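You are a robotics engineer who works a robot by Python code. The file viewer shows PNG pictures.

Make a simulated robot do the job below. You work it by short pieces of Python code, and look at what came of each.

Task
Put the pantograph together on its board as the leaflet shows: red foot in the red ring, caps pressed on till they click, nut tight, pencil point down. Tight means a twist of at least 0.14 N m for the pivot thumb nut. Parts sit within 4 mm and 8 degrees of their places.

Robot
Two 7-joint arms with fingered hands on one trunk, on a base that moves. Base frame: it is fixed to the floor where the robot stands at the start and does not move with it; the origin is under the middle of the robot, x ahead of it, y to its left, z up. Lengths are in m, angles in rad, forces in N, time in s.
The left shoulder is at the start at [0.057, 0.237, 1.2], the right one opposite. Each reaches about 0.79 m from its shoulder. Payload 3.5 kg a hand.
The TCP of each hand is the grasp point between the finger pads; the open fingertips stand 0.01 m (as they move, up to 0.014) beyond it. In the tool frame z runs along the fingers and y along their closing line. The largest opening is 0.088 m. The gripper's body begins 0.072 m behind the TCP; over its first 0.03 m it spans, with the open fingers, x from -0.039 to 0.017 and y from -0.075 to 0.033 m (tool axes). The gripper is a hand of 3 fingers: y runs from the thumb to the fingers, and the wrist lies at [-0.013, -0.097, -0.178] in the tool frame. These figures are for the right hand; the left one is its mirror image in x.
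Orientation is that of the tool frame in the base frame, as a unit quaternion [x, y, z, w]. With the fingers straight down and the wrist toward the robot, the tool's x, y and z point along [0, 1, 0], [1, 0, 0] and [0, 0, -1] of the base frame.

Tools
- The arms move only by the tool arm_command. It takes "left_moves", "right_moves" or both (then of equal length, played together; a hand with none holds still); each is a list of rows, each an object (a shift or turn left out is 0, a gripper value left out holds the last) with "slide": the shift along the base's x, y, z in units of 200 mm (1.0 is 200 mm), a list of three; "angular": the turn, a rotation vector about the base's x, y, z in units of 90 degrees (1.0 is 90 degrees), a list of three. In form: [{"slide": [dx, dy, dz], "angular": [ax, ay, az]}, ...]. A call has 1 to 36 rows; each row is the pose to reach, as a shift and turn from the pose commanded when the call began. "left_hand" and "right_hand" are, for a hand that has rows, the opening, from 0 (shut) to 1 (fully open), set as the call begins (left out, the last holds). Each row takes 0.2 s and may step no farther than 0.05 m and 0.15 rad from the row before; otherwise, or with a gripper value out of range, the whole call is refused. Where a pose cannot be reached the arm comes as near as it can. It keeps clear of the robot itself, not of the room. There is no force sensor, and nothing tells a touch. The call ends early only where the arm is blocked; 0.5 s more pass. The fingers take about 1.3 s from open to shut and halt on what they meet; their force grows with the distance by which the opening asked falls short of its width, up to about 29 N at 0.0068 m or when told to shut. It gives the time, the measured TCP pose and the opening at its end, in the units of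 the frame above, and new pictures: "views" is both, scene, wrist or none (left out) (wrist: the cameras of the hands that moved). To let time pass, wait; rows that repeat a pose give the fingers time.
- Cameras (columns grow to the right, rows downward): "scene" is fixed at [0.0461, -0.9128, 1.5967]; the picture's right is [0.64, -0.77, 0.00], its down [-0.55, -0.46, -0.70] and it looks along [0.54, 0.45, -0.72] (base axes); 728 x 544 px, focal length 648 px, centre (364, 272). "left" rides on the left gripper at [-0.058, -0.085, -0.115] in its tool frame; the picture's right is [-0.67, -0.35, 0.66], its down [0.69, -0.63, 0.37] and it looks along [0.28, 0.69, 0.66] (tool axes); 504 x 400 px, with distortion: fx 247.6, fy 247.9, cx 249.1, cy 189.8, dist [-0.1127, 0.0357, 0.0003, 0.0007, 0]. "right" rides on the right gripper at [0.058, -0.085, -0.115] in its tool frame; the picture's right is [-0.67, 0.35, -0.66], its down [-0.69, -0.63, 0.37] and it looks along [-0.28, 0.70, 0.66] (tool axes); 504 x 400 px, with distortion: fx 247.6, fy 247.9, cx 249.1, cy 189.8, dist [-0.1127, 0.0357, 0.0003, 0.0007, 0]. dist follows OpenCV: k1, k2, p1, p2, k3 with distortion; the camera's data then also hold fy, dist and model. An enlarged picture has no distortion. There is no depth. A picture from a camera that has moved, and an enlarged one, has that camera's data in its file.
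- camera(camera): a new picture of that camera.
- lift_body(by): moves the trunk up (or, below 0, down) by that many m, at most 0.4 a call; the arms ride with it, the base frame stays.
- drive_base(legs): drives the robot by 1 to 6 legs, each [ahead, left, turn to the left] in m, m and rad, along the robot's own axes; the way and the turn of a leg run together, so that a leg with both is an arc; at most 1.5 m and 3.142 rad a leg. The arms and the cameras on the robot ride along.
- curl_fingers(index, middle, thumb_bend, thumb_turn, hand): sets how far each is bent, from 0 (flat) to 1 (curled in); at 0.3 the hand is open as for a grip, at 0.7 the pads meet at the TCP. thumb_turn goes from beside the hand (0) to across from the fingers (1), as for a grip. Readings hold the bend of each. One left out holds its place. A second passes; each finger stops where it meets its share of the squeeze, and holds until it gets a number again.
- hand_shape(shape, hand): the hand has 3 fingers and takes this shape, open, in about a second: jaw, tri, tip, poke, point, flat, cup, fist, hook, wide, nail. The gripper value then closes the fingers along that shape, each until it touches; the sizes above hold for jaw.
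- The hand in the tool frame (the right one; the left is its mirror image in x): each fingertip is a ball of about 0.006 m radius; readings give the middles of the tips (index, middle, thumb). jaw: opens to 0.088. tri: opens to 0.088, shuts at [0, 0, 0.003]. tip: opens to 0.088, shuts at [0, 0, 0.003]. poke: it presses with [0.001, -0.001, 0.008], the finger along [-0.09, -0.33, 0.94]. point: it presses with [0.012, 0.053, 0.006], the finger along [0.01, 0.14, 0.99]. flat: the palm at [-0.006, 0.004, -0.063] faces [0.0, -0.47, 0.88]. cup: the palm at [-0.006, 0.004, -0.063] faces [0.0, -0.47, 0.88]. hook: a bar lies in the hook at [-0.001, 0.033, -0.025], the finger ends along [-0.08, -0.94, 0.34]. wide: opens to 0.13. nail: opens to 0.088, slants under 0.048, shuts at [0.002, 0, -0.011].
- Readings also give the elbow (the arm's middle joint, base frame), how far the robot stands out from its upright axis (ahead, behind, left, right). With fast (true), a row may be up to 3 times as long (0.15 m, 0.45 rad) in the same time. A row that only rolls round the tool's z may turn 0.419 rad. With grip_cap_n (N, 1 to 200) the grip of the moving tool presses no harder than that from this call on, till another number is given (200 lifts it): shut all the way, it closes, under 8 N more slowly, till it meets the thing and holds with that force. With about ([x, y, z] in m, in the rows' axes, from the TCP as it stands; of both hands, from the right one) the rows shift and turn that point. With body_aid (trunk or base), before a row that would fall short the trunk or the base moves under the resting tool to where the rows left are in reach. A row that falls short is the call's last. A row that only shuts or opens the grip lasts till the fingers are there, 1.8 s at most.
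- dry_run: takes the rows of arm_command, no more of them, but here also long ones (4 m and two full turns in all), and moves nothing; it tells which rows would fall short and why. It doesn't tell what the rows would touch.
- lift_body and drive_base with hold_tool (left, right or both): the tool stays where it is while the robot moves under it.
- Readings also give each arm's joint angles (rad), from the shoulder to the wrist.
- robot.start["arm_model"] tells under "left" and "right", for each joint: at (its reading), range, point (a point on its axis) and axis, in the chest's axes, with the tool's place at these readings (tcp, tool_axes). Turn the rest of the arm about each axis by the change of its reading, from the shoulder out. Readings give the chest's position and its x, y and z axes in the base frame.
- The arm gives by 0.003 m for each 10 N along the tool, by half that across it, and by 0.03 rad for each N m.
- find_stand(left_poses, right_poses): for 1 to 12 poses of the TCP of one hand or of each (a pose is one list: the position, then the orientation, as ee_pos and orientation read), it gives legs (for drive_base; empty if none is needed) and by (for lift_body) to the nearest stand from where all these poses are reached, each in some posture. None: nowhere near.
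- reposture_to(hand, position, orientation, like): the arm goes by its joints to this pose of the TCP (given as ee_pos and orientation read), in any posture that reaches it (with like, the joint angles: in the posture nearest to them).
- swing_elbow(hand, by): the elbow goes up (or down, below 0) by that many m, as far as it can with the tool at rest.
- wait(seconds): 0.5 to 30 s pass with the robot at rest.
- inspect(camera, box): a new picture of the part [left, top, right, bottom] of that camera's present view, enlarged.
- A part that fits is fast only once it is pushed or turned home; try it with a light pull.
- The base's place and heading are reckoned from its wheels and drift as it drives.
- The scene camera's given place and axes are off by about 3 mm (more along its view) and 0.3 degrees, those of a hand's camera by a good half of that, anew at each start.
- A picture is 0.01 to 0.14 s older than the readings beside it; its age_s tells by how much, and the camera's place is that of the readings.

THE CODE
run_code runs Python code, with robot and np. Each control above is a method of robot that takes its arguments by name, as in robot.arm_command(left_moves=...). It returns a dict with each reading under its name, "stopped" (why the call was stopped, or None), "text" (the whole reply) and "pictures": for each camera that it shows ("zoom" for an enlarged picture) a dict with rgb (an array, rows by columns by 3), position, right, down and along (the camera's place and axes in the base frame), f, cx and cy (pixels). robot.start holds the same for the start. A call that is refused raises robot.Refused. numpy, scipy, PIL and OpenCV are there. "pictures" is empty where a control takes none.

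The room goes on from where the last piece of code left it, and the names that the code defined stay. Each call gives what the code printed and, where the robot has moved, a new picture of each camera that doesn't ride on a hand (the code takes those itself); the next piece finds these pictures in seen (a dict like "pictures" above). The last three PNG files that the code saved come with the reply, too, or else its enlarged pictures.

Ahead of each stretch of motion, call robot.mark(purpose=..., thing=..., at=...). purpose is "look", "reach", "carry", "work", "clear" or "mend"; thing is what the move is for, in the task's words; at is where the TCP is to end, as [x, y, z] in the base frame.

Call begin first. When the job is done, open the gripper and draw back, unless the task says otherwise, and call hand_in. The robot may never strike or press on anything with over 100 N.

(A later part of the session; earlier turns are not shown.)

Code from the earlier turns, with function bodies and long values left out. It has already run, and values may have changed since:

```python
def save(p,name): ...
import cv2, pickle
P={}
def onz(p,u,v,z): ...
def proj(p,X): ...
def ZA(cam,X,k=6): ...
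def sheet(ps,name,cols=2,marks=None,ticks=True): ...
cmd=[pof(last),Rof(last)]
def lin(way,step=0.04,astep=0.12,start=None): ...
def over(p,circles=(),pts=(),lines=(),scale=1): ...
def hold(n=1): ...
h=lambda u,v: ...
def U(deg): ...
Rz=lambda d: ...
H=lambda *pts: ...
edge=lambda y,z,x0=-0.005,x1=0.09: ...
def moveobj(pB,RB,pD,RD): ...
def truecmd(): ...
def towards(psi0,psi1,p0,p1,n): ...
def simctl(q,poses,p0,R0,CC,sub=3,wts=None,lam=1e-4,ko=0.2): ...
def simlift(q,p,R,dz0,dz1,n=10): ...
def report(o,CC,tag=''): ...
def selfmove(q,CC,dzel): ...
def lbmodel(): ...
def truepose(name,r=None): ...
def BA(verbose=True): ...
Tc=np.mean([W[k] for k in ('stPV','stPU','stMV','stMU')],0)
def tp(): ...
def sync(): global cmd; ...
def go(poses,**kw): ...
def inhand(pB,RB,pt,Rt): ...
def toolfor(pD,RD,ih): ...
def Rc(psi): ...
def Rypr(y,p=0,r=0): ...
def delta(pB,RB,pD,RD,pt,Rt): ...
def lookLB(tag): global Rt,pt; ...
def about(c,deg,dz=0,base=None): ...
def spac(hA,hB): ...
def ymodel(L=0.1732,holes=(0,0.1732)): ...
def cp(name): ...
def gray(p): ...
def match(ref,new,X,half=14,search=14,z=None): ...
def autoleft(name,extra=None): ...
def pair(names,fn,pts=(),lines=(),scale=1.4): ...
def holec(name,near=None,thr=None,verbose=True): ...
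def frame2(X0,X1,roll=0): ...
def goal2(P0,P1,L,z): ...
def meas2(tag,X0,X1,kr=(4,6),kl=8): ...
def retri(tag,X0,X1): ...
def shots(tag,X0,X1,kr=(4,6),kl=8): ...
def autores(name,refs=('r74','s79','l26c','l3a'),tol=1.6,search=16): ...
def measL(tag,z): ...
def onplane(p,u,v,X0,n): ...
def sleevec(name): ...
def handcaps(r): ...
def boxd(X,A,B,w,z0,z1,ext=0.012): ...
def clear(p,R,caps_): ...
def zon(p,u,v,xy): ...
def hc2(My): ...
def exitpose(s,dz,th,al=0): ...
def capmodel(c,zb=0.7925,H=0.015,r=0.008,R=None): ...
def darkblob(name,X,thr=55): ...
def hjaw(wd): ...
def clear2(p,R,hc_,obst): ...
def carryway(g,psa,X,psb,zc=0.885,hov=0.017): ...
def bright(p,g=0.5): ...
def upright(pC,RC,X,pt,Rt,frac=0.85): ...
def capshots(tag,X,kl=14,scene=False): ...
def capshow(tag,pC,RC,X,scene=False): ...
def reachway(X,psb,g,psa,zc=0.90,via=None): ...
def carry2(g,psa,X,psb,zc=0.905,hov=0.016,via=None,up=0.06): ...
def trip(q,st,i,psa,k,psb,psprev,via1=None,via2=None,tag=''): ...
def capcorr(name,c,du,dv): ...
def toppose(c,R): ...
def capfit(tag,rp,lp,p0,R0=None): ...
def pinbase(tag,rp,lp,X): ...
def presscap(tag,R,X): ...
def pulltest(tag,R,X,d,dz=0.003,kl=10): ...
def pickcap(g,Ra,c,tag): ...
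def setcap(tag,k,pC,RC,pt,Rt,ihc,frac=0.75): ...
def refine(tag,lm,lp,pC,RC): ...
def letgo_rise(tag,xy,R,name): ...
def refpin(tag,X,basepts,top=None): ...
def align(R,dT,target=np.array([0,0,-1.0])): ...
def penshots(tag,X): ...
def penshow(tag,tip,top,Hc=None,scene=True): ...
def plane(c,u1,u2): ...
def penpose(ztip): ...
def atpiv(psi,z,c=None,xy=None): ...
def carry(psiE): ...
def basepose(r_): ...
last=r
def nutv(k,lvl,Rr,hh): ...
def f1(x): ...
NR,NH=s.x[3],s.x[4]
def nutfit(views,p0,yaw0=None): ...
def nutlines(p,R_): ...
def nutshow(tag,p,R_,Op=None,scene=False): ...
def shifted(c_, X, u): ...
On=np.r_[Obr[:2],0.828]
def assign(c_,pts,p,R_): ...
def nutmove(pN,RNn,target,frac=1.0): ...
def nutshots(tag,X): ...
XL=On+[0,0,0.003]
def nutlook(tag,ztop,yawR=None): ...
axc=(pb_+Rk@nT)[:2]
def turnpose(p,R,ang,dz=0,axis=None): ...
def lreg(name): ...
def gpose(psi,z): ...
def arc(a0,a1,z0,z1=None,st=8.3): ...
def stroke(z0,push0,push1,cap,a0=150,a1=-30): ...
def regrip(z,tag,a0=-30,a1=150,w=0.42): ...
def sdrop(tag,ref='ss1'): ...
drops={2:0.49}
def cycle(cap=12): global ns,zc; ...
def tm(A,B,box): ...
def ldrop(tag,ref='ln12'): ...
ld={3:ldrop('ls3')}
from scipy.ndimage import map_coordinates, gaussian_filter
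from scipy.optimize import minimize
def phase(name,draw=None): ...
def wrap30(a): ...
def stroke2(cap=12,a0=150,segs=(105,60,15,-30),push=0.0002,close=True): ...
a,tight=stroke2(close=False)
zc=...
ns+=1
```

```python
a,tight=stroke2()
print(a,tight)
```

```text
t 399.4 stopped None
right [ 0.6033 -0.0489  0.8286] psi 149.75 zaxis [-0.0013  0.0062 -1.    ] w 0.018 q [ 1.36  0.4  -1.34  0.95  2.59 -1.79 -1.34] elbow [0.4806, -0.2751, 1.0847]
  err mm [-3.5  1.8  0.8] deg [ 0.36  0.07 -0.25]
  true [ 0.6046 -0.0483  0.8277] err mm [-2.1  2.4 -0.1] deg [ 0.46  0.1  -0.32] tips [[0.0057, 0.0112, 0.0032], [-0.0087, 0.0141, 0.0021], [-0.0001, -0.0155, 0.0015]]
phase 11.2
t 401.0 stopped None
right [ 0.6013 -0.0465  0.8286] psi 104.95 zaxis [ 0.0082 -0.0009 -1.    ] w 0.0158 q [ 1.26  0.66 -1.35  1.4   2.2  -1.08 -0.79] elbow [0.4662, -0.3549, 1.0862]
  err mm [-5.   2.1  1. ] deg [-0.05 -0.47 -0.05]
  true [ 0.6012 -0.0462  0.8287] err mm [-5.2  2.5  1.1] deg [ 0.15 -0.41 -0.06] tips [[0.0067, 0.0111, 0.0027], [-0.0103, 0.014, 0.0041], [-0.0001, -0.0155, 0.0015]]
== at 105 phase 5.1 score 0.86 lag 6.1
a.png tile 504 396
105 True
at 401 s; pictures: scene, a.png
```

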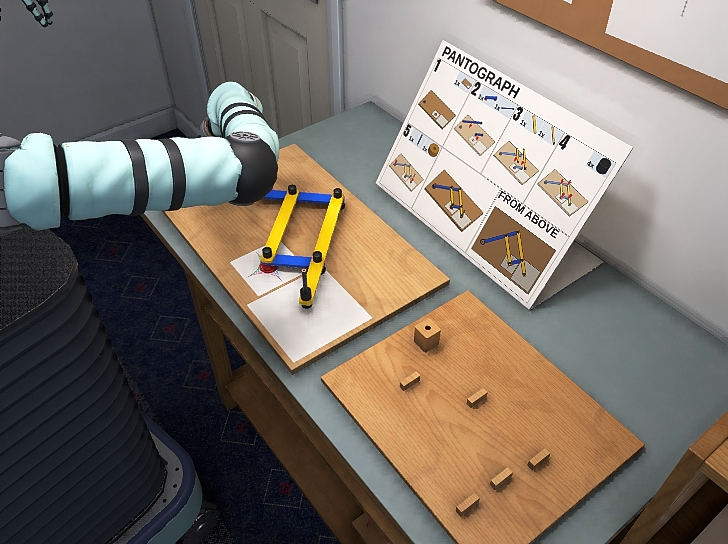

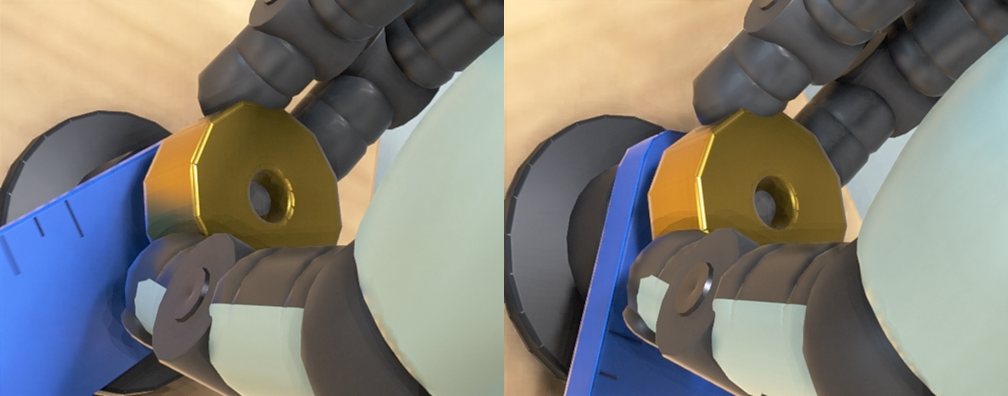

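```python
def step(a0,a1,ph0,nm,**kw):
    go(arc(a0,a1,zc-0.0002,st=7.0),**kw)
    P[nm]=ZA('right',On+[0,0,0.0],5.0); ph,sc_=phase(nm)
    lag=(ph0-ph+5)%30-5
    print('== at',a1,'phase %.1f score %.2f lag %.1f of %d'%(ph,sc_,lag,a0-a1)); return ph,lag
ph,lag=step(105,85,5.1,'rh1')
sheet([bright(P[n],0.7) for n in ('rg1','rh1')],'a.png')
```

```text
t 401.9 stopped None
right [ 0.6002 -0.0454  0.829 ] psi 85.30 zaxis [ 0.0061  0.0018 -1.    ] w 0.0153 q [ 1.29  0.74 -1.44  1.58  1.88 -0.78 -0.36] elbow [0.4614, -0.3797, 1.1006]
  err mm [-6.5  2.3  1.4] deg [ 0.1  -0.35  0.3 ]
  true [ 0.6017 -0.0448  0.8283] err mm [-5.   2.9  0.7] deg [ 0.16 -0.41  0.29] tips [[0.0051, 0.0089, 0.0022], [-0.0089, 0.0133, 0.0051], [-0.0007, -0.0165, 0.0014]]
== at 85 phase 22.4 score 0.83 lag 12.7 of 20
a.png tile 504 396
at 402 s; pictures: scene, a.png
```

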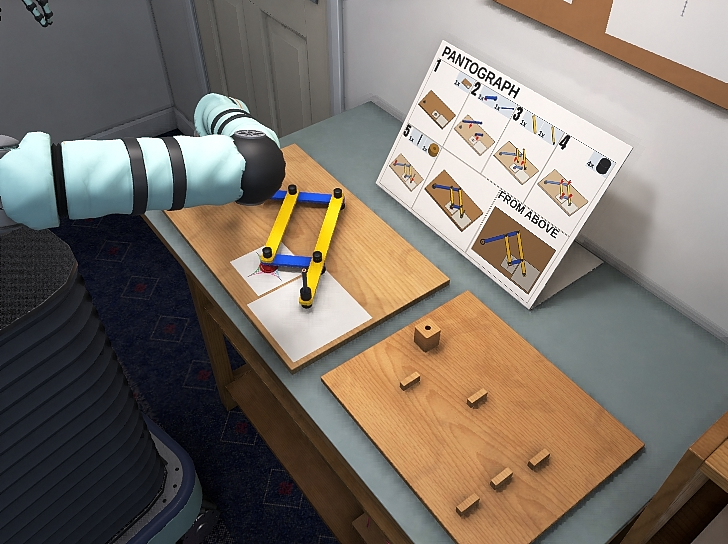

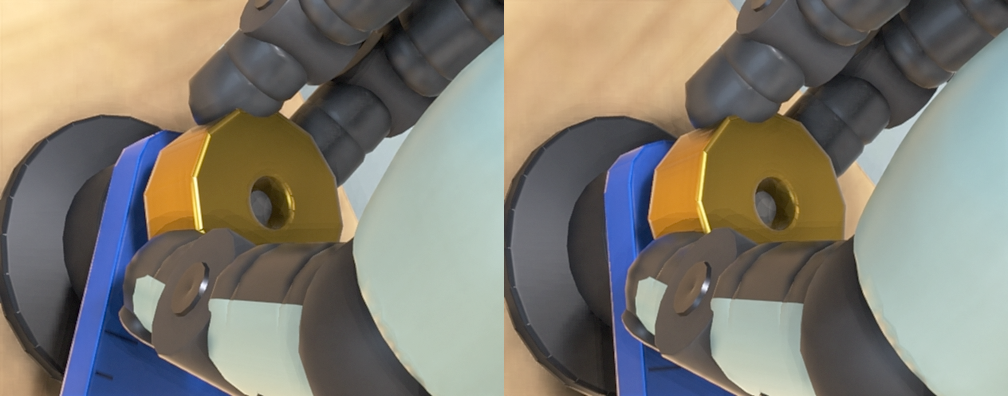

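```python
P['sTa']=ZA('scene',np.r_[Tc[:2],0.805],10)
r=go(hold(1),hand=0.0,cap=24)
P['rh2']=ZA('right',On+[0,0,0.0],5.0); ph=phase('rh2')[0]; print('phase',ph)
ph,lag=step(85,65,ph,'rh3')
P['sTb']=ZA('scene',np.r_[Tc[:2],0.805],10)
sheet([bright(P[n],0.7) for n in ('rh2','rh3')],'a.png'); sheet([bright(P[n],0.7) for n in ('sT','sTb')],'b.png')
```

```text
t 402.5 stopped None
right [ 0.5998 -0.045   0.8269] psi 85.19 zaxis [ 0.0023  0.0059 -1.    ] w 0.0133 q [ 1.29  0.75 -1.44  1.58  1.88 -0.77 -0.35] elbow [0.4614, -0.3797, 1.1006]
  err mm [-6.9  2.7 -0.7] deg [ 0.34 -0.13  0.19]
  true [ 0.6026 -0.0419  0.8281] err mm [-4.1  5.8  0.5] deg [ 0.19 -0.04 -0.14] tips [[0.0018, 0.0082, 0.0015], [-0.009, 0.0147, 0.0035], [0.0017, -0.0109, 0.0005]]
phase 20.003192021312078
t 403.7 stopped None
right [ 0.6027 -0.0401  0.8289] psi 65.04 zaxis [ 0.0017  0.0078 -1.    ] w 0.0013 q [ 1.34  0.78 -1.54  1.73  1.35 -0.65  0.4 ] elbow [0.4596, -0.3817, 1.1138]
  err mm [-4.6  6.9  1.3] deg [ 0.45 -0.1   0.04]
  true [ 0.6038 -0.039   0.8308] err mm [-3.5  8.   3.2] deg [ 0.58 -0.15 -0.07] tips [[0.0038, 0.0026, 0.0023], [-0.0125, 0.0084, 0.0032], [0.0058, 0.0022, -0.0023]]
== at 65 phase 5.2 score 0.56 lag 14.8 of 20
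a.png tile 504 396
b.png tile 728 544
at 404 s; pictures: scene, a.png, b.png
```

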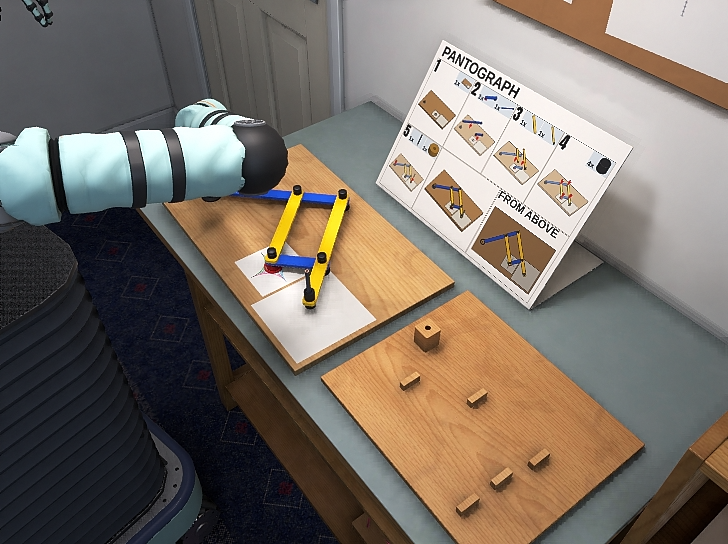

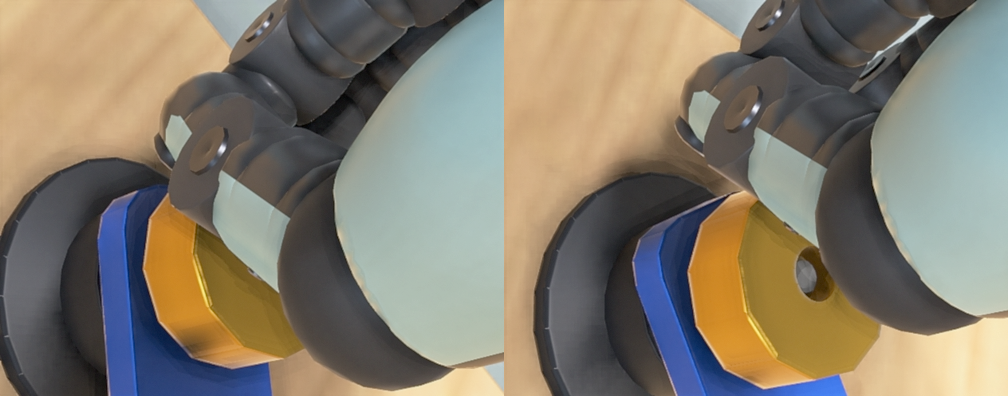

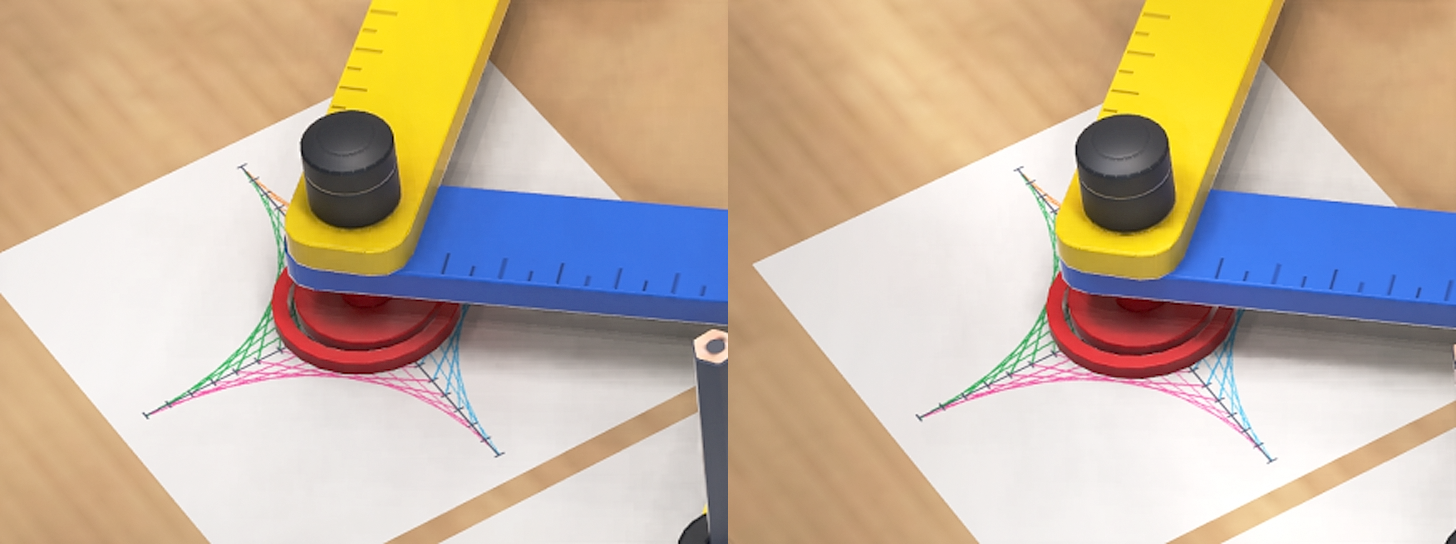

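```python
P['lm1']=ZA('left',On+[0,-0.01,0.003],10); P['lm0']=ZA('left',np.array([0.58,-0.17,0.81]),2.2)
P['rm1']=ZA('right',On+[0,-0.01,0.0],3.0)
save(over(bright(cp('lm1'),0.6),scale=2),'a.png'); save(over(bright(cp('lm0'),0.8),scale=2),'b.png'); save(over(bright(cp('rm1'),0.7),scale=2),'c.png')
print(last['text'])
```

```text
time: 403.7
left_ee_pos: [0.5494, 0.3521, 1.0497]
left_orientation: [0.966, 0.259, 0.001, 0.0]
left_grip_width: 0.0877
left_shape: jaw
left_bend: [0.3, 0.3, 0.3, 0.97]
left_fingertips: [[-0.0051, 0.0495, 0.0028], [0.0089, 0.0505, 0.0027], [-0.0002, -0.0499, 0.0008]]
left_joint angles: [0.347, 1.478, 0.082, 1.859, 2.429, -1.616, -0.152]
left_elbow: [0.2438, 0.5171, 1.1429]
right_ee_pos: [0.6027, -0.0401, 0.8289]
right_orientation: [0.216, 0.976, 0.004, 0.0]
right_grip_width: 0.0013
right_shape: jaw
right_bend: [0.71, 0.68, 0.7, 0.99]
right_fingertips: [[0.0038, 0.0026, 0.0023], [-0.0125, 0.0084, 0.0032], [0.0058, 0.0022, -0.0023]]
right_joint angles: [1.342, 0.784, -1.539, 1.726, 1.354, -0.646, 0.4]
right_elbow: [0.4596, -0.3817, 1.1138]
right joints allow a turn about the tool's z of: [1.92, 0.0]
trunk travel left (down, up): [-0.243, 0.211]
robot x, y, heading: [0.1277, -0.0212, 0.004]
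stands out: [0.512, 0.264, 0.604, 0.43]
chest position: [0.1386, -0.0136, 1.1663]
chest axes: [[0.9925, 0.0, -0.1221], [-0.0004, 1.0, -0.0032], [0.1221, 0.0033, 0.9925]]
at 404 s; pictures: a.png, b.png, c.png
```

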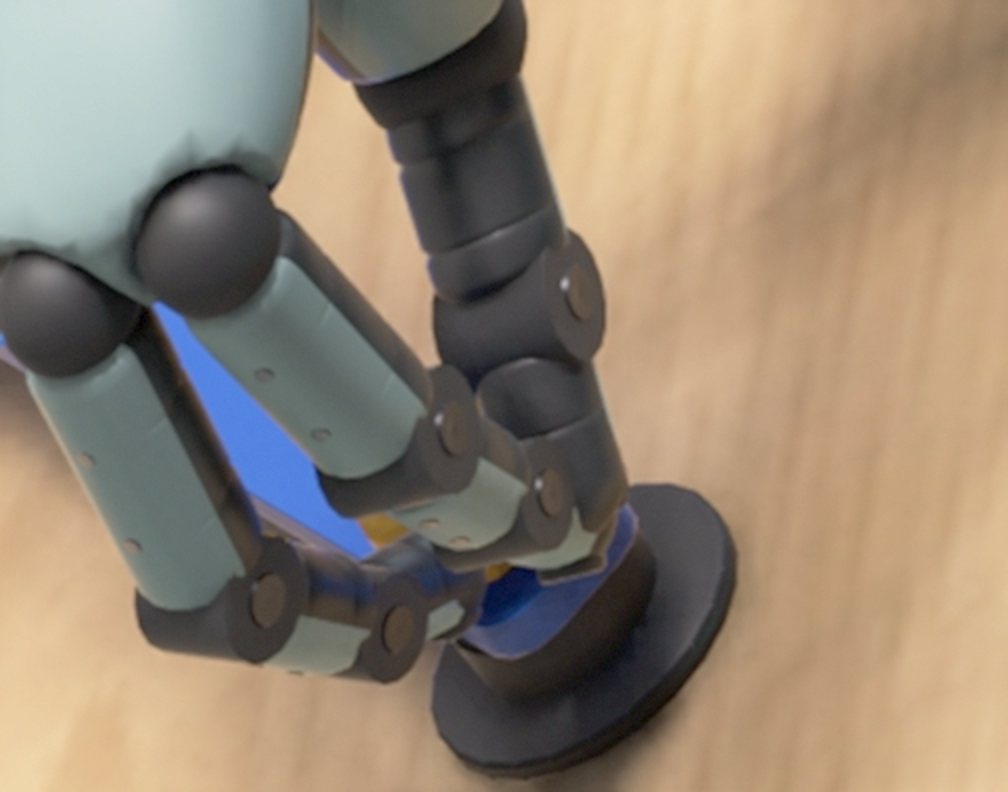

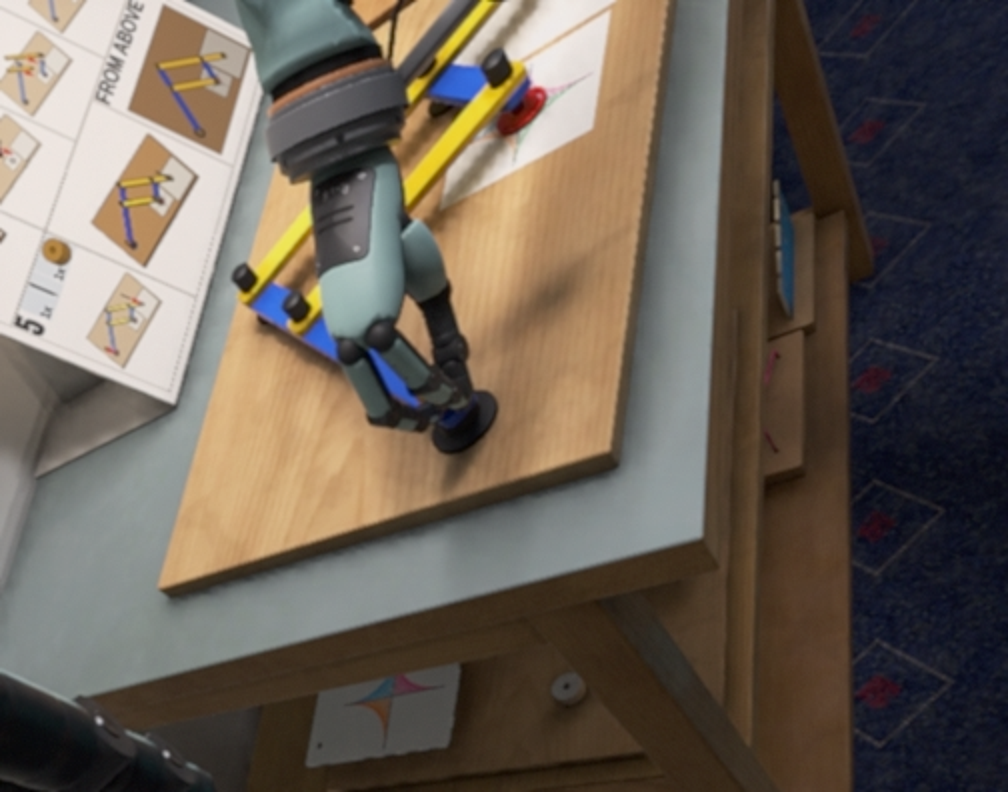

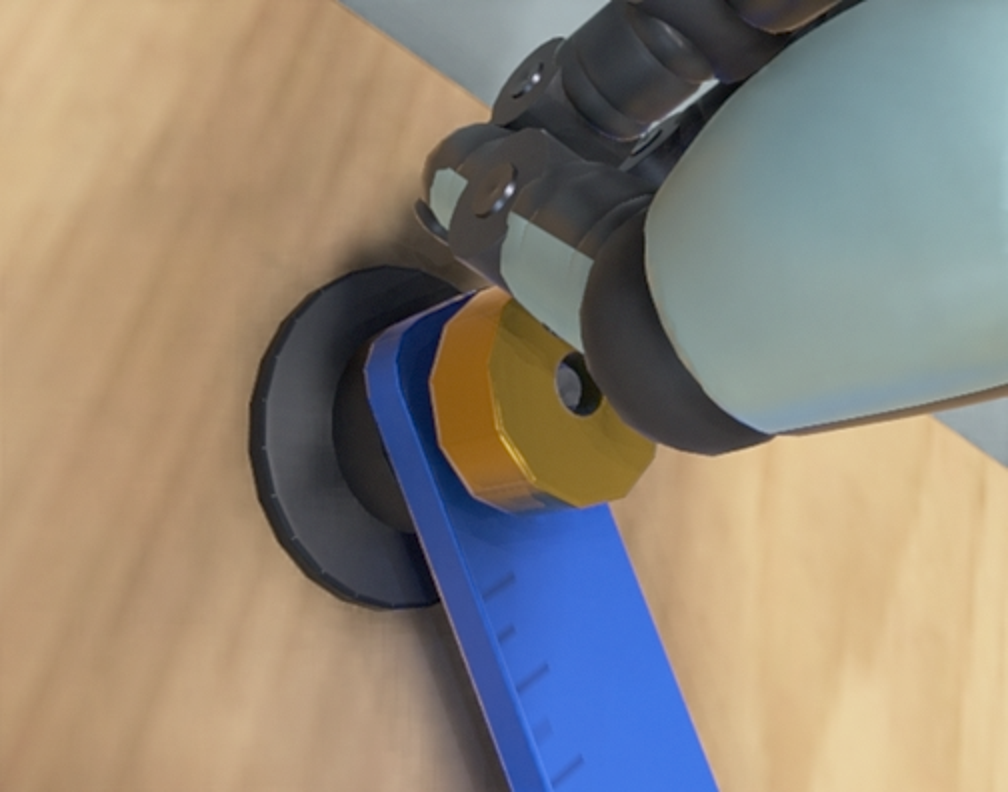

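```python
cr=cp('rm1'); pt,Rt=truepose('rm1')
Nn=onz(cr,*h(579,383),0.8305); print('nut',Nn,'moved mm',(Nn-On)[:2]*1000,'in tool',Rt.T@(Nn-pt))
# board's movement from the star, in the fixed scene camera
a0=[onz(cp('sT'),*u,0.7956) for u in ((147,416),(499,455),(242,167))]
a1=[onz(cp('sTb'),*u,0.7956) for u in ((192,418),(543,461),(291,170))]
a0,a1=np.array(a0),np.array(a1); d0=a0-a0.mean(0); d1=a1-a1.mean(0)
th=np.arctan2((d0[:,0]*d1[:,1]-d0[:,1]*d1[:,0]).sum(),(d0[:,:2]*d1[:,:2]).sum())
print('star moved mm',(a1.mean(0)-a0.mean(0))*1000,'turned deg',np.degrees(th))
print('pivot by board',Rz(np.degrees(th))@(On-a0.mean(0))+a1.mean(0))
best=None
for yaw in np.arange(0,30,5.):
    ob_=assign(cr,[(0,(492,377)),(0,(501,432)),(0,(532,480)),(0,(580,505)),(0,(625,497)),(0,(655,450)),(1,(441,328)),(1,(429,378)),(1,(440,436)),(1,(470,487)),(1,(512,513))],Nn,Rz(yaw))
    err=sum(np.linalg.norm(np.ravel(proj(cr,Nn+Rz(yaw)@nutv(k,l,NR,NH)))-np.array(h(*u))) for k,l,u in ob_)
    if best is None or err<best[0]: best=(err,yaw,ob_)
pN,RNw=nutfit([(cr,best[2]+[(None,0,(579,383))])],Nn,np.radians(best[1]))
save(over(bright(cr,0.7),lines=nutlines(pN,RNw),scale=2),'a.png')
def worldyaw(name):
    ph,_=phase(name); pt,Rt=truepose(name); v=Rt@np.array([np.cos(np.radians(ph)),np.sin(np.radians(ph)),0]); return np.degrees(np.arctan2(v[1],v[0]))%30
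for nm in ('rss7','rss8','rg0','rg1','rh1'): print(nm,round(worldyaw(nm),1))
print('now',np.degrees(np.arctan2(RNw[1,0],RNw[0,0]))%30)
```

```text
nut [ 0.6144 -0.052   0.8305] moved mm [ 9.1551 -6.4675] in tool [-0.015  -0.0073  0.0002]
star moved mm [ 4.5063 -6.7689  0.    ] turned deg -0.9051796999234145
pivot by board [ 0.6133 -0.0535  0.828 ]
nut top [ 0.6143 -0.0521  0.8308] axis [ 0.0178 -0.0643  0.9978] tilt 3.8 yaw 4.3 res 4.1
rss7 12.7
rss8 19.4
rg0 18.5
rg1 9.9
rh1 2.9
now 4.348553754759852
at 404 s; pictures: a.png
```

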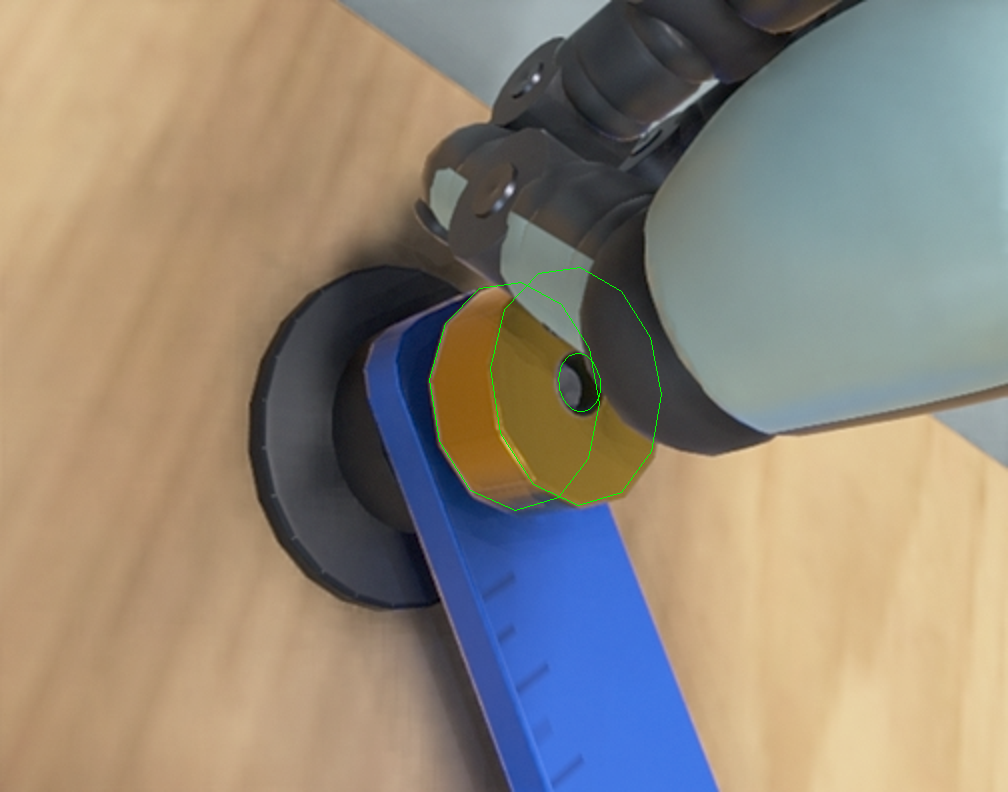

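```python
robot.mark(purpose='mend',thing='pivot thumb nut',at=[0.6144,-0.052,0.829])
R_=cmd[1].copy(); p_=cmd[0]+R_@np.array([0.008,0.006,0])+[0,0,0.002]
r=go([((cmd[0]+p_)/2,R_),(p_,R_)])
r=go(hold(1),hand=0.6,cap=200)
assert last['right_grip_width']>0.045
P['rm2']=ZA('right',np.r_[Nn[:2],0.828],3.0)
pt,Rt=truepose('rm2')
save(over(bright(cp('rm2'),0.7),lines=nutlines(np.r_[Nn[:2],0.8305],Rz(3.5)),scale=2),'a.png')
print(Rt.T@(Nn-pt))
```

```text
t 404.8 stopped None
right [ 0.5964 -0.0358  0.8317] psi 64.71 zaxis [ 0.0033  0.0054 -1.    ] w 0.0001 q [ 1.34  0.78 -1.53  1.74  1.32 -0.67  0.46] elbow [0.4675, -0.3781, 1.1169]
  err mm [-6.2  2.4  2.1] deg [ 0.31 -0.19 -0.29]
  true [ 0.5978 -0.0353  0.8317] err mm [-4.8  2.9  2.1] deg [ 0.28 -0.31 -0.22] tips [[0.0054, 0.0017, 0.0029], [-0.0076, -0.0026, 0.0001], [0.0073, 0.0011, -0.0003]]
t 405.9 stopped None
right [ 0.5981 -0.037   0.8311] psi 64.71 zaxis [ 0.0043  0.0011 -1.    ] w 0.0533 q [ 1.34  0.77 -1.53  1.74  1.32 -0.68  0.46] elbow [0.4636, -0.3778, 1.1162]
  err mm [-4.5  1.2  1.5] deg [ 0.06 -0.25 -0.29]
  true [ 0.5991 -0.0386  0.8295] err mm [-3.5 -0.4 -0.1] deg [ 0.04 -0.13 -0.3 ] tips [[0.0053, 0.0319, 0.0035], [-0.0093, 0.0321, 0.0024], [-0.0001, -0.0334, 0.0027]]
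[-0.0195 -0.0057 -0.0009]
at 406 s; pictures: scene, a.png
```

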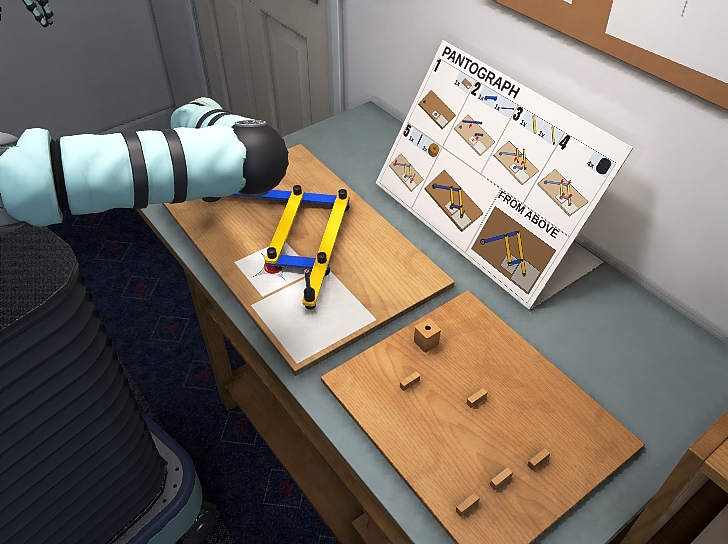

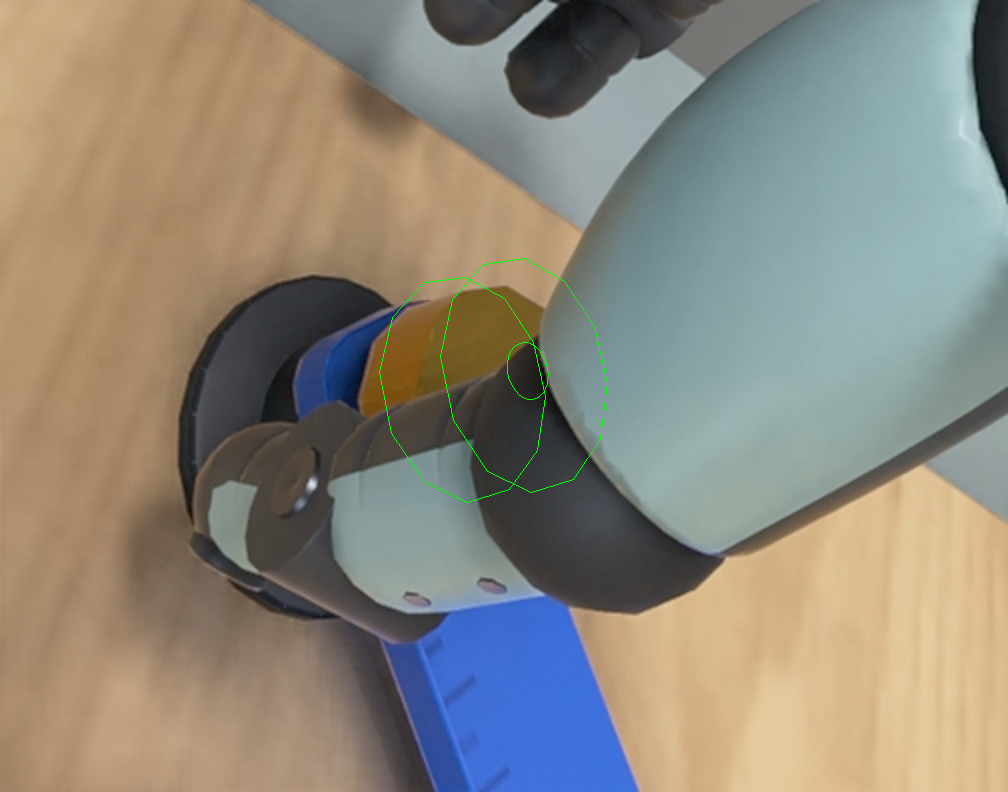

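```python
P['sTc']=ZA('scene',np.r_[Tc[:2],0.805],10); P['lm2']=ZA('left',np.r_[Nn[:2],0.828],12)
cr=cp('rm2')
print('by disc', onz(cr,*h(503,286),0.8305))
save(over(bright(cp('sTc'),0.8),scale=1),'a.png'); save(over(bright(cp('lm2'),0.6),lines=nutlines(np.r_[Nn[:2],0.8305],Rz(3.5)),scale=2),'b.png')
```

```text
by disc [ 0.6105 -0.0436  0.8305]
at 406 s; pictures: a.png, b.png
```

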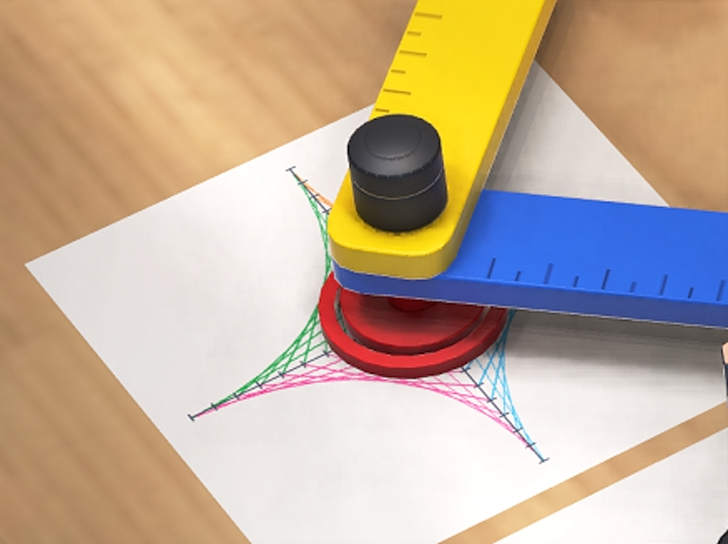

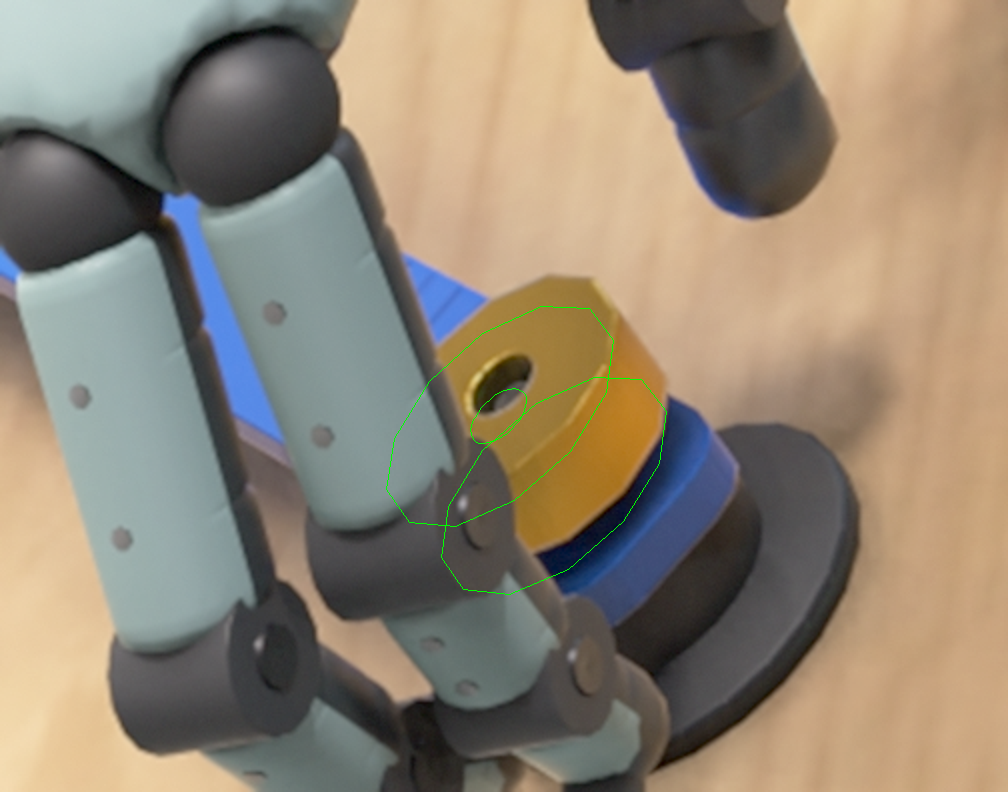

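```python
newO=np.array([0.6135,-0.0532]); axc=axc+(newO-On[:2]); On=np.r_[newO,0.828]
gT=np.array([-0.001,-0.0012,0]); zc=0.8278
way=lin([gpose(50,0.8298),gpose(22.5,zc)],step=0.008,astep=0.125)
r=go(way,hand=0.42)
def nutpos(name,draw=True):
    # the nut's centre and phase in the tool frame, from its edges (height taken as known)
    c_=cp(name); pt,Rt=truepose(name)
    I=gaussian_filter(np.sqrt(P[name]['rgb'].astype(float)),(0.8,0.8,0)); gy,gx=np.gradient(I,axis=0),np.gradient(I,axis=1)
    J=np.stack([(gx*gx).sum(2),(gx*gy).sum(2),(gy*gy).sum(2)]); J=J/(J[0]+J[2]+0.03)
    def pts_(x):
        k=np.repeat(np.arange(12),8); t=np.tile(np.linspace(0.08,0.92,8),12)
        a0=np.radians(x[0]+30*k); a1=a0+np.radians(30); ang=(x[0]+30*k+30*t+180)%360-180; U=[];N_=[]
        for lvl,m in ((0,(ang>-25)|(ang<-175)),(1,(ang>-25)&(ang<35))):
            A=np.c_[x[1]+12.3*np.cos(a0),x[2]+12.3*np.sin(a0),np.full(96,x[3]+10.2*lvl)]/1000; B=np.c_[x[1]+12.3*np.cos(a1),x[2]+12.3*np.sin(a1),np.full(96,x[3]+10.2*lvl)]/1000
            ua,ub=proj(c_,A@Rt.T+pt),proj(c_,B@Rt.T+pt); d_=ub-ua; n=np.c_[d_[:,1],-d_[:,0]]; n/=np.linalg.norm(n,axis=1)[:,None]
            U.append((ua+t[:,None]*d_)[m]); N_.append(n[m])
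        return np.vstack(U),np.vstack(N_)
    def sc(x):
        U,n=pts_(x); v=[map_coordinates(J[i],[U[:,1],U[:,0]],order=1) for i in range(3)]
        return (v[0]*n[:,0]**2+2*v[1]*n[:,0]*n[:,1]+v[2]*n[:,1]**2).mean()
    cz=(pt[2]-0.8305)*1000; ph=phase(name)[0]
    g_=max(((sc([ph,a,b,cz]),a,b) for a in np.arange(-8,5,0.25) for b in np.arange(-7,5,0.25)))
    res=minimize(lambda y:-sc([y[0],y[1],y[2],cz]),[ph,g_[1],g_[2]],method='Nelder-Mead',options=dict(initial_simplex=np.array([ph,g_[1],g_[2]])+np.vstack([np.zeros(3),np.diag([1.5,.15,.15])]),xatol=0.02))
    x=np.r_[res.x,cz]; v=Rt@np.array([np.cos(np.radians(x[0])),np.sin(np.radians(x[0])),0]); wy=np.degrees(np.arctan2(v[1],v[0]))%30
    print(name,'phase %.1f centre in tool (%.1f, %.1f, %.1f) score %.2f world yaw %.1f'%(x[0]%30,x[1],x[2],cz,-res.fun,wy),'world',(pt+Rt@(x[1:]/1000))[:2])
    im=bright(P[name],0.7)['rgb'].copy()
    for u,v in pts_(x)[0]: cv2.circle(im,(int(round(u)),int(round(v))),0,(0,255,0),-1)
    P['d'+name]=dict(P[name],rgb=im); return x,wy
P['rk0']=ZA('right',On,5.0); x0,wy0=nutpos('rk0')
for nm in ('rg0','rg1','rh1'): nutpos(nm)
sheet([P['d'+k] for k in ('rk0','rg0','rg1','rh1')],'a.png')
```

```text
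t 407.7 stopped None
right [ 0.6131 -0.0528  0.8278] psi 22.18 zaxis [ 0.0056  0.0011 -1.    ] w 0.0361 q [ 1.19  0.7  -1.38  1.84  0.92 -1.28  1.59] elbow [0.4489, -0.3722, 1.073]
  err mm [-5.   2.6  0. ] deg [ 0.06 -0.32 -0.33]
  true [ 0.6135 -0.0528  0.8281] err mm [-4.6  2.6  0.3] deg [ 0.03 -0.33 -0.22] tips [[0.0053, 0.024, 0.0032], [-0.0085, 0.0239, 0.0024], [0.0006, -0.0253, 0.0017]]
rk0 phase 20.8 centre in tool (0.2, -2.2, -2.4) score 0.97 world yaw 1.5 world [ 0.6114 -0.0535]
rg0 phase 11.5 centre in tool (-2.9, -0.8, -2.8) score 0.91 world yaw 18.1 world [ 0.6068 -0.0462]
rg1 phase 5.2 centre in tool (-4.0, -0.4, -1.8) score 0.87 world yaw 9.7 world [ 0.6051 -0.0455]
rh1 phase 22.6 centre in tool (-4.7, -1.0, -2.2) score 0.83 world yaw 2.7 world [ 0.6063 -0.0462]
a.png tile 504 396
at 408 s; pictures: scene, a.png
```

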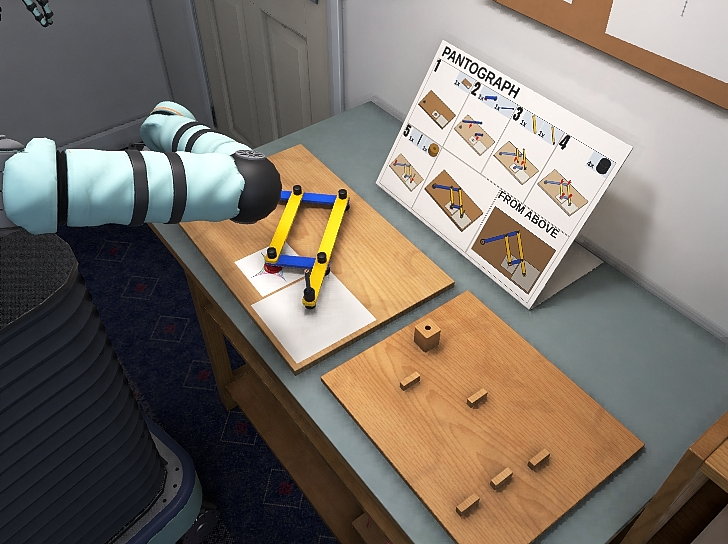

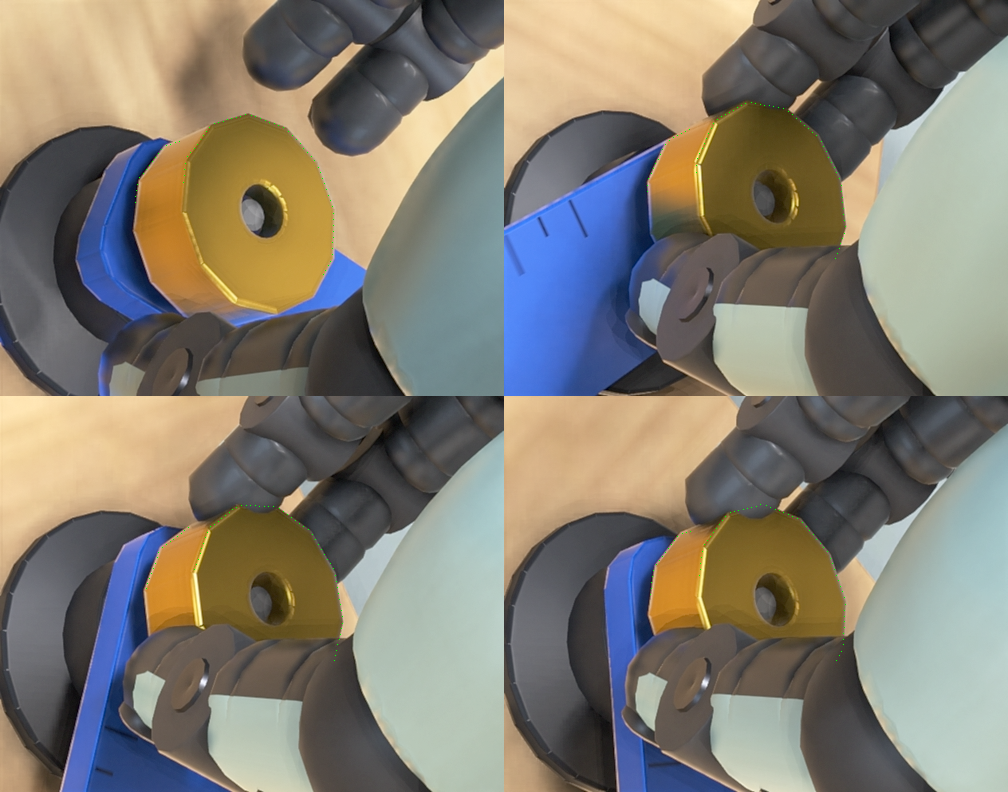

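```python
robot.mark(purpose='work',thing='pivot thumb nut',at=[float(On[0]),float(On[1]),0.828])
dT_=np.array([x0[1]/1000+0.0007,x0[2]/1000+0.0003,0])
pk=cmd[0]+cmd[1]@dT_; Rk=cmd[1].copy()
gT=np.array([-0.0007,-0.0003,0]); axc=(pk+Rk@gT)[:2]
r=go([(pk,Rk)])
r=go(hold(1),hand=0.13,cap=22)
P['rk1']=ZA('right',On,5.0); x1,wy1=nutpos('rk1')
sheet([P['drk0'],P['drk1']],'a.png')
```

```text
t 408.2 stopped None
right [ 0.6122 -0.0533  0.8269] psi 22.33 zaxis [ 0.0061 -0.0017 -1.    ] w 0.0361 q [ 1.19  0.71 -1.38  1.85  0.91 -1.29  1.59] elbow [0.4492, -0.3734, 1.0713]
  err mm [-3.8  2.  -0.9] deg [-0.1  -0.35 -0.17]
  true [ 0.6133 -0.0546  0.8283] err mm [-2.7  0.6  0.5] deg [-0.16 -0.38 -0.13] tips [[0.0053, 0.024, 0.0032], [-0.0085, 0.0239, 0.0024], [0.0006, -0.0253, 0.0017]]
t 409.3 stopped None
right [ 0.6117 -0.0536  0.8264] psi 22.33 zaxis [ 0.0033 -0.0022 -1.    ] w 0.0184 q [ 1.19  0.71 -1.38  1.85  0.91 -1.28  1.59] elbow [0.4492, -0.3734, 1.0713]
  err mm [-4.3  1.7 -1.4] deg [-0.13 -0.19 -0.17]
  true [ 0.612  -0.0536  0.8269] err mm [-4.   1.7 -0.9] deg [-0.15 -0.29 -0.07] tips [[0.0051, 0.0144, 0.0028], [-0.0096, 0.0128, 0.0016], [-0.0005, -0.0152, 0.0016]]
rk1 phase 21.8 centre in tool (-0.1, 0.4, -3.6) score 0.94 world yaw 0.6 world [ 0.6124 -0.0535]
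a.png tile 504 396
at 409 s; pictures: scene, a.png
```

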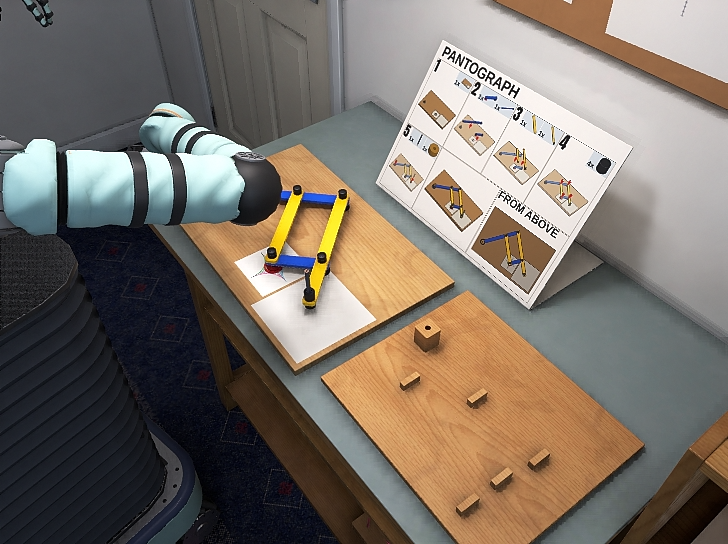

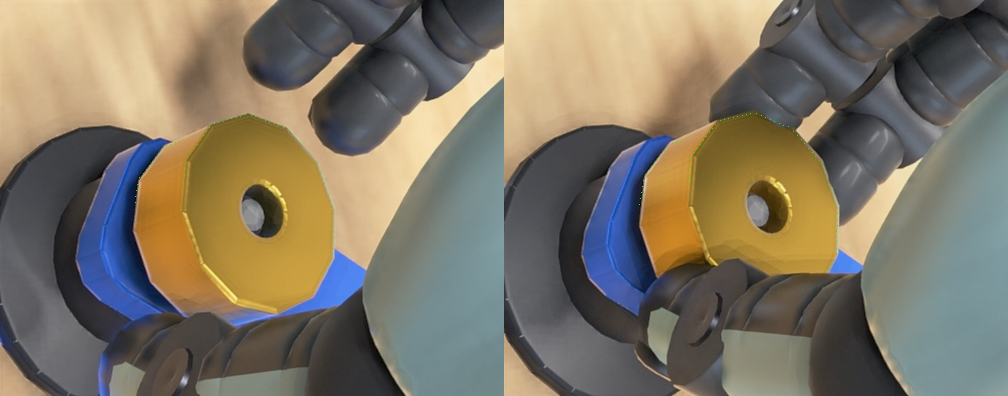

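```python
psic=22.5; log_=[(psic,wy1)]
def nudge(da,nm,**kw):
    global psic
    r=go(arc(psic,psic-da,zc,st=5.1),**kw); psic-=da
    P[nm]=ZA('right',On,5.0); x,wy=nutpos(nm)
    print('== hand turned',da,'nut turned %.1f'%((log_[-1][1]-wy+8)%30-8)); log_.append((psic,wy))
    return x
x2=nudge(10,'rk2')
sheet([P['drk1'],P['drk2']],'a.png')
```

```text
t 410.2 stopped None
right [ 0.6112 -0.0524  0.8274] psi 12.59 zaxis [-0.0006 -0.0072 -1.    ] w 0.0168 q [ 1.18  0.66 -1.36  1.84  0.94 -1.48  1.8 ] elbow [0.4568, -0.3613, 1.0601]
  err mm [-4.9  2.9 -0.4] deg [-0.41  0.04  0.09]
  true [ 0.6124 -0.0529  0.829 ] err mm [-3.7  2.4  1.2] deg [-0.36 -0.02  0.13] tips [[0.0052, 0.0125, 0.0028], [-0.0084, 0.0137, 0.0021], [-0.0038, -0.0149, 0.0013]]
rk2 phase 11.0 centre in tool (-1.6, 1.5, -1.5) score 0.89 world yaw 1.6 world [ 0.6143 -0.0541]
== hand turned 10 nut turned -1.0
a.png tile 504 396
at 410 s; pictures: scene, a.png
```

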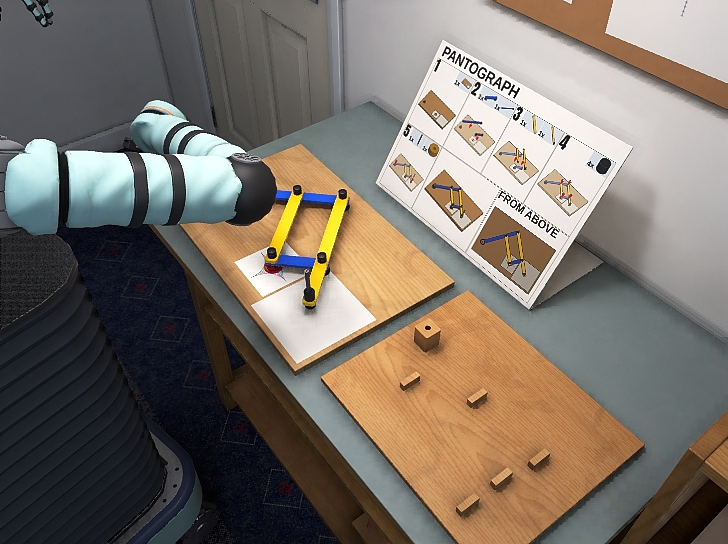

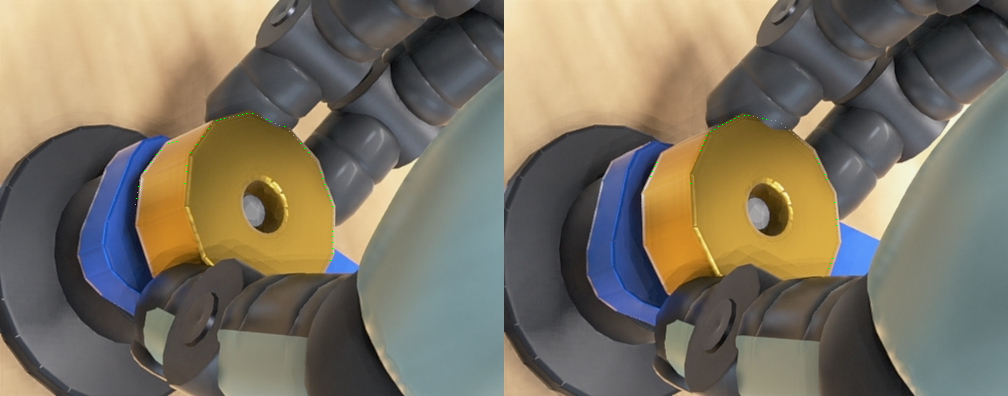

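```python
x3=nudge(10,'rk3')
sheet([P['drk2'],P['drk3']],'a.png')
```

```text
t 410.9 stopped None
right [ 0.6113 -0.0512  0.8282] psi 2.59 zaxis [-0.0042 -0.0015 -1.    ] w 0.0168 q [ 1.16  0.6  -1.33  1.83  0.98 -1.65  2.01] elbow [0.4542, -0.3488, 1.0516]
  err mm [-4.9  4.1  0.4] deg [-0.09  0.24  0.09]
  true [ 0.6128 -0.0516  0.8276] err mm [-3.4  3.7 -0.2] deg [-0.07  0.15  0.13] tips [[0.0049, 0.0131, 0.0021], [-0.0089, 0.0147, 0.0032], [-0.0004, -0.0142, 0.0016]]
rk3 phase 1.8 centre in tool (-2.5, 0.6, -2.9) score 0.84 world yaw 0.8 world [ 0.6136 -0.0541]
== hand turned 10 nut turned 0.8
a.png tile 504 396
at 411 s; pictures: scene, a.png
```

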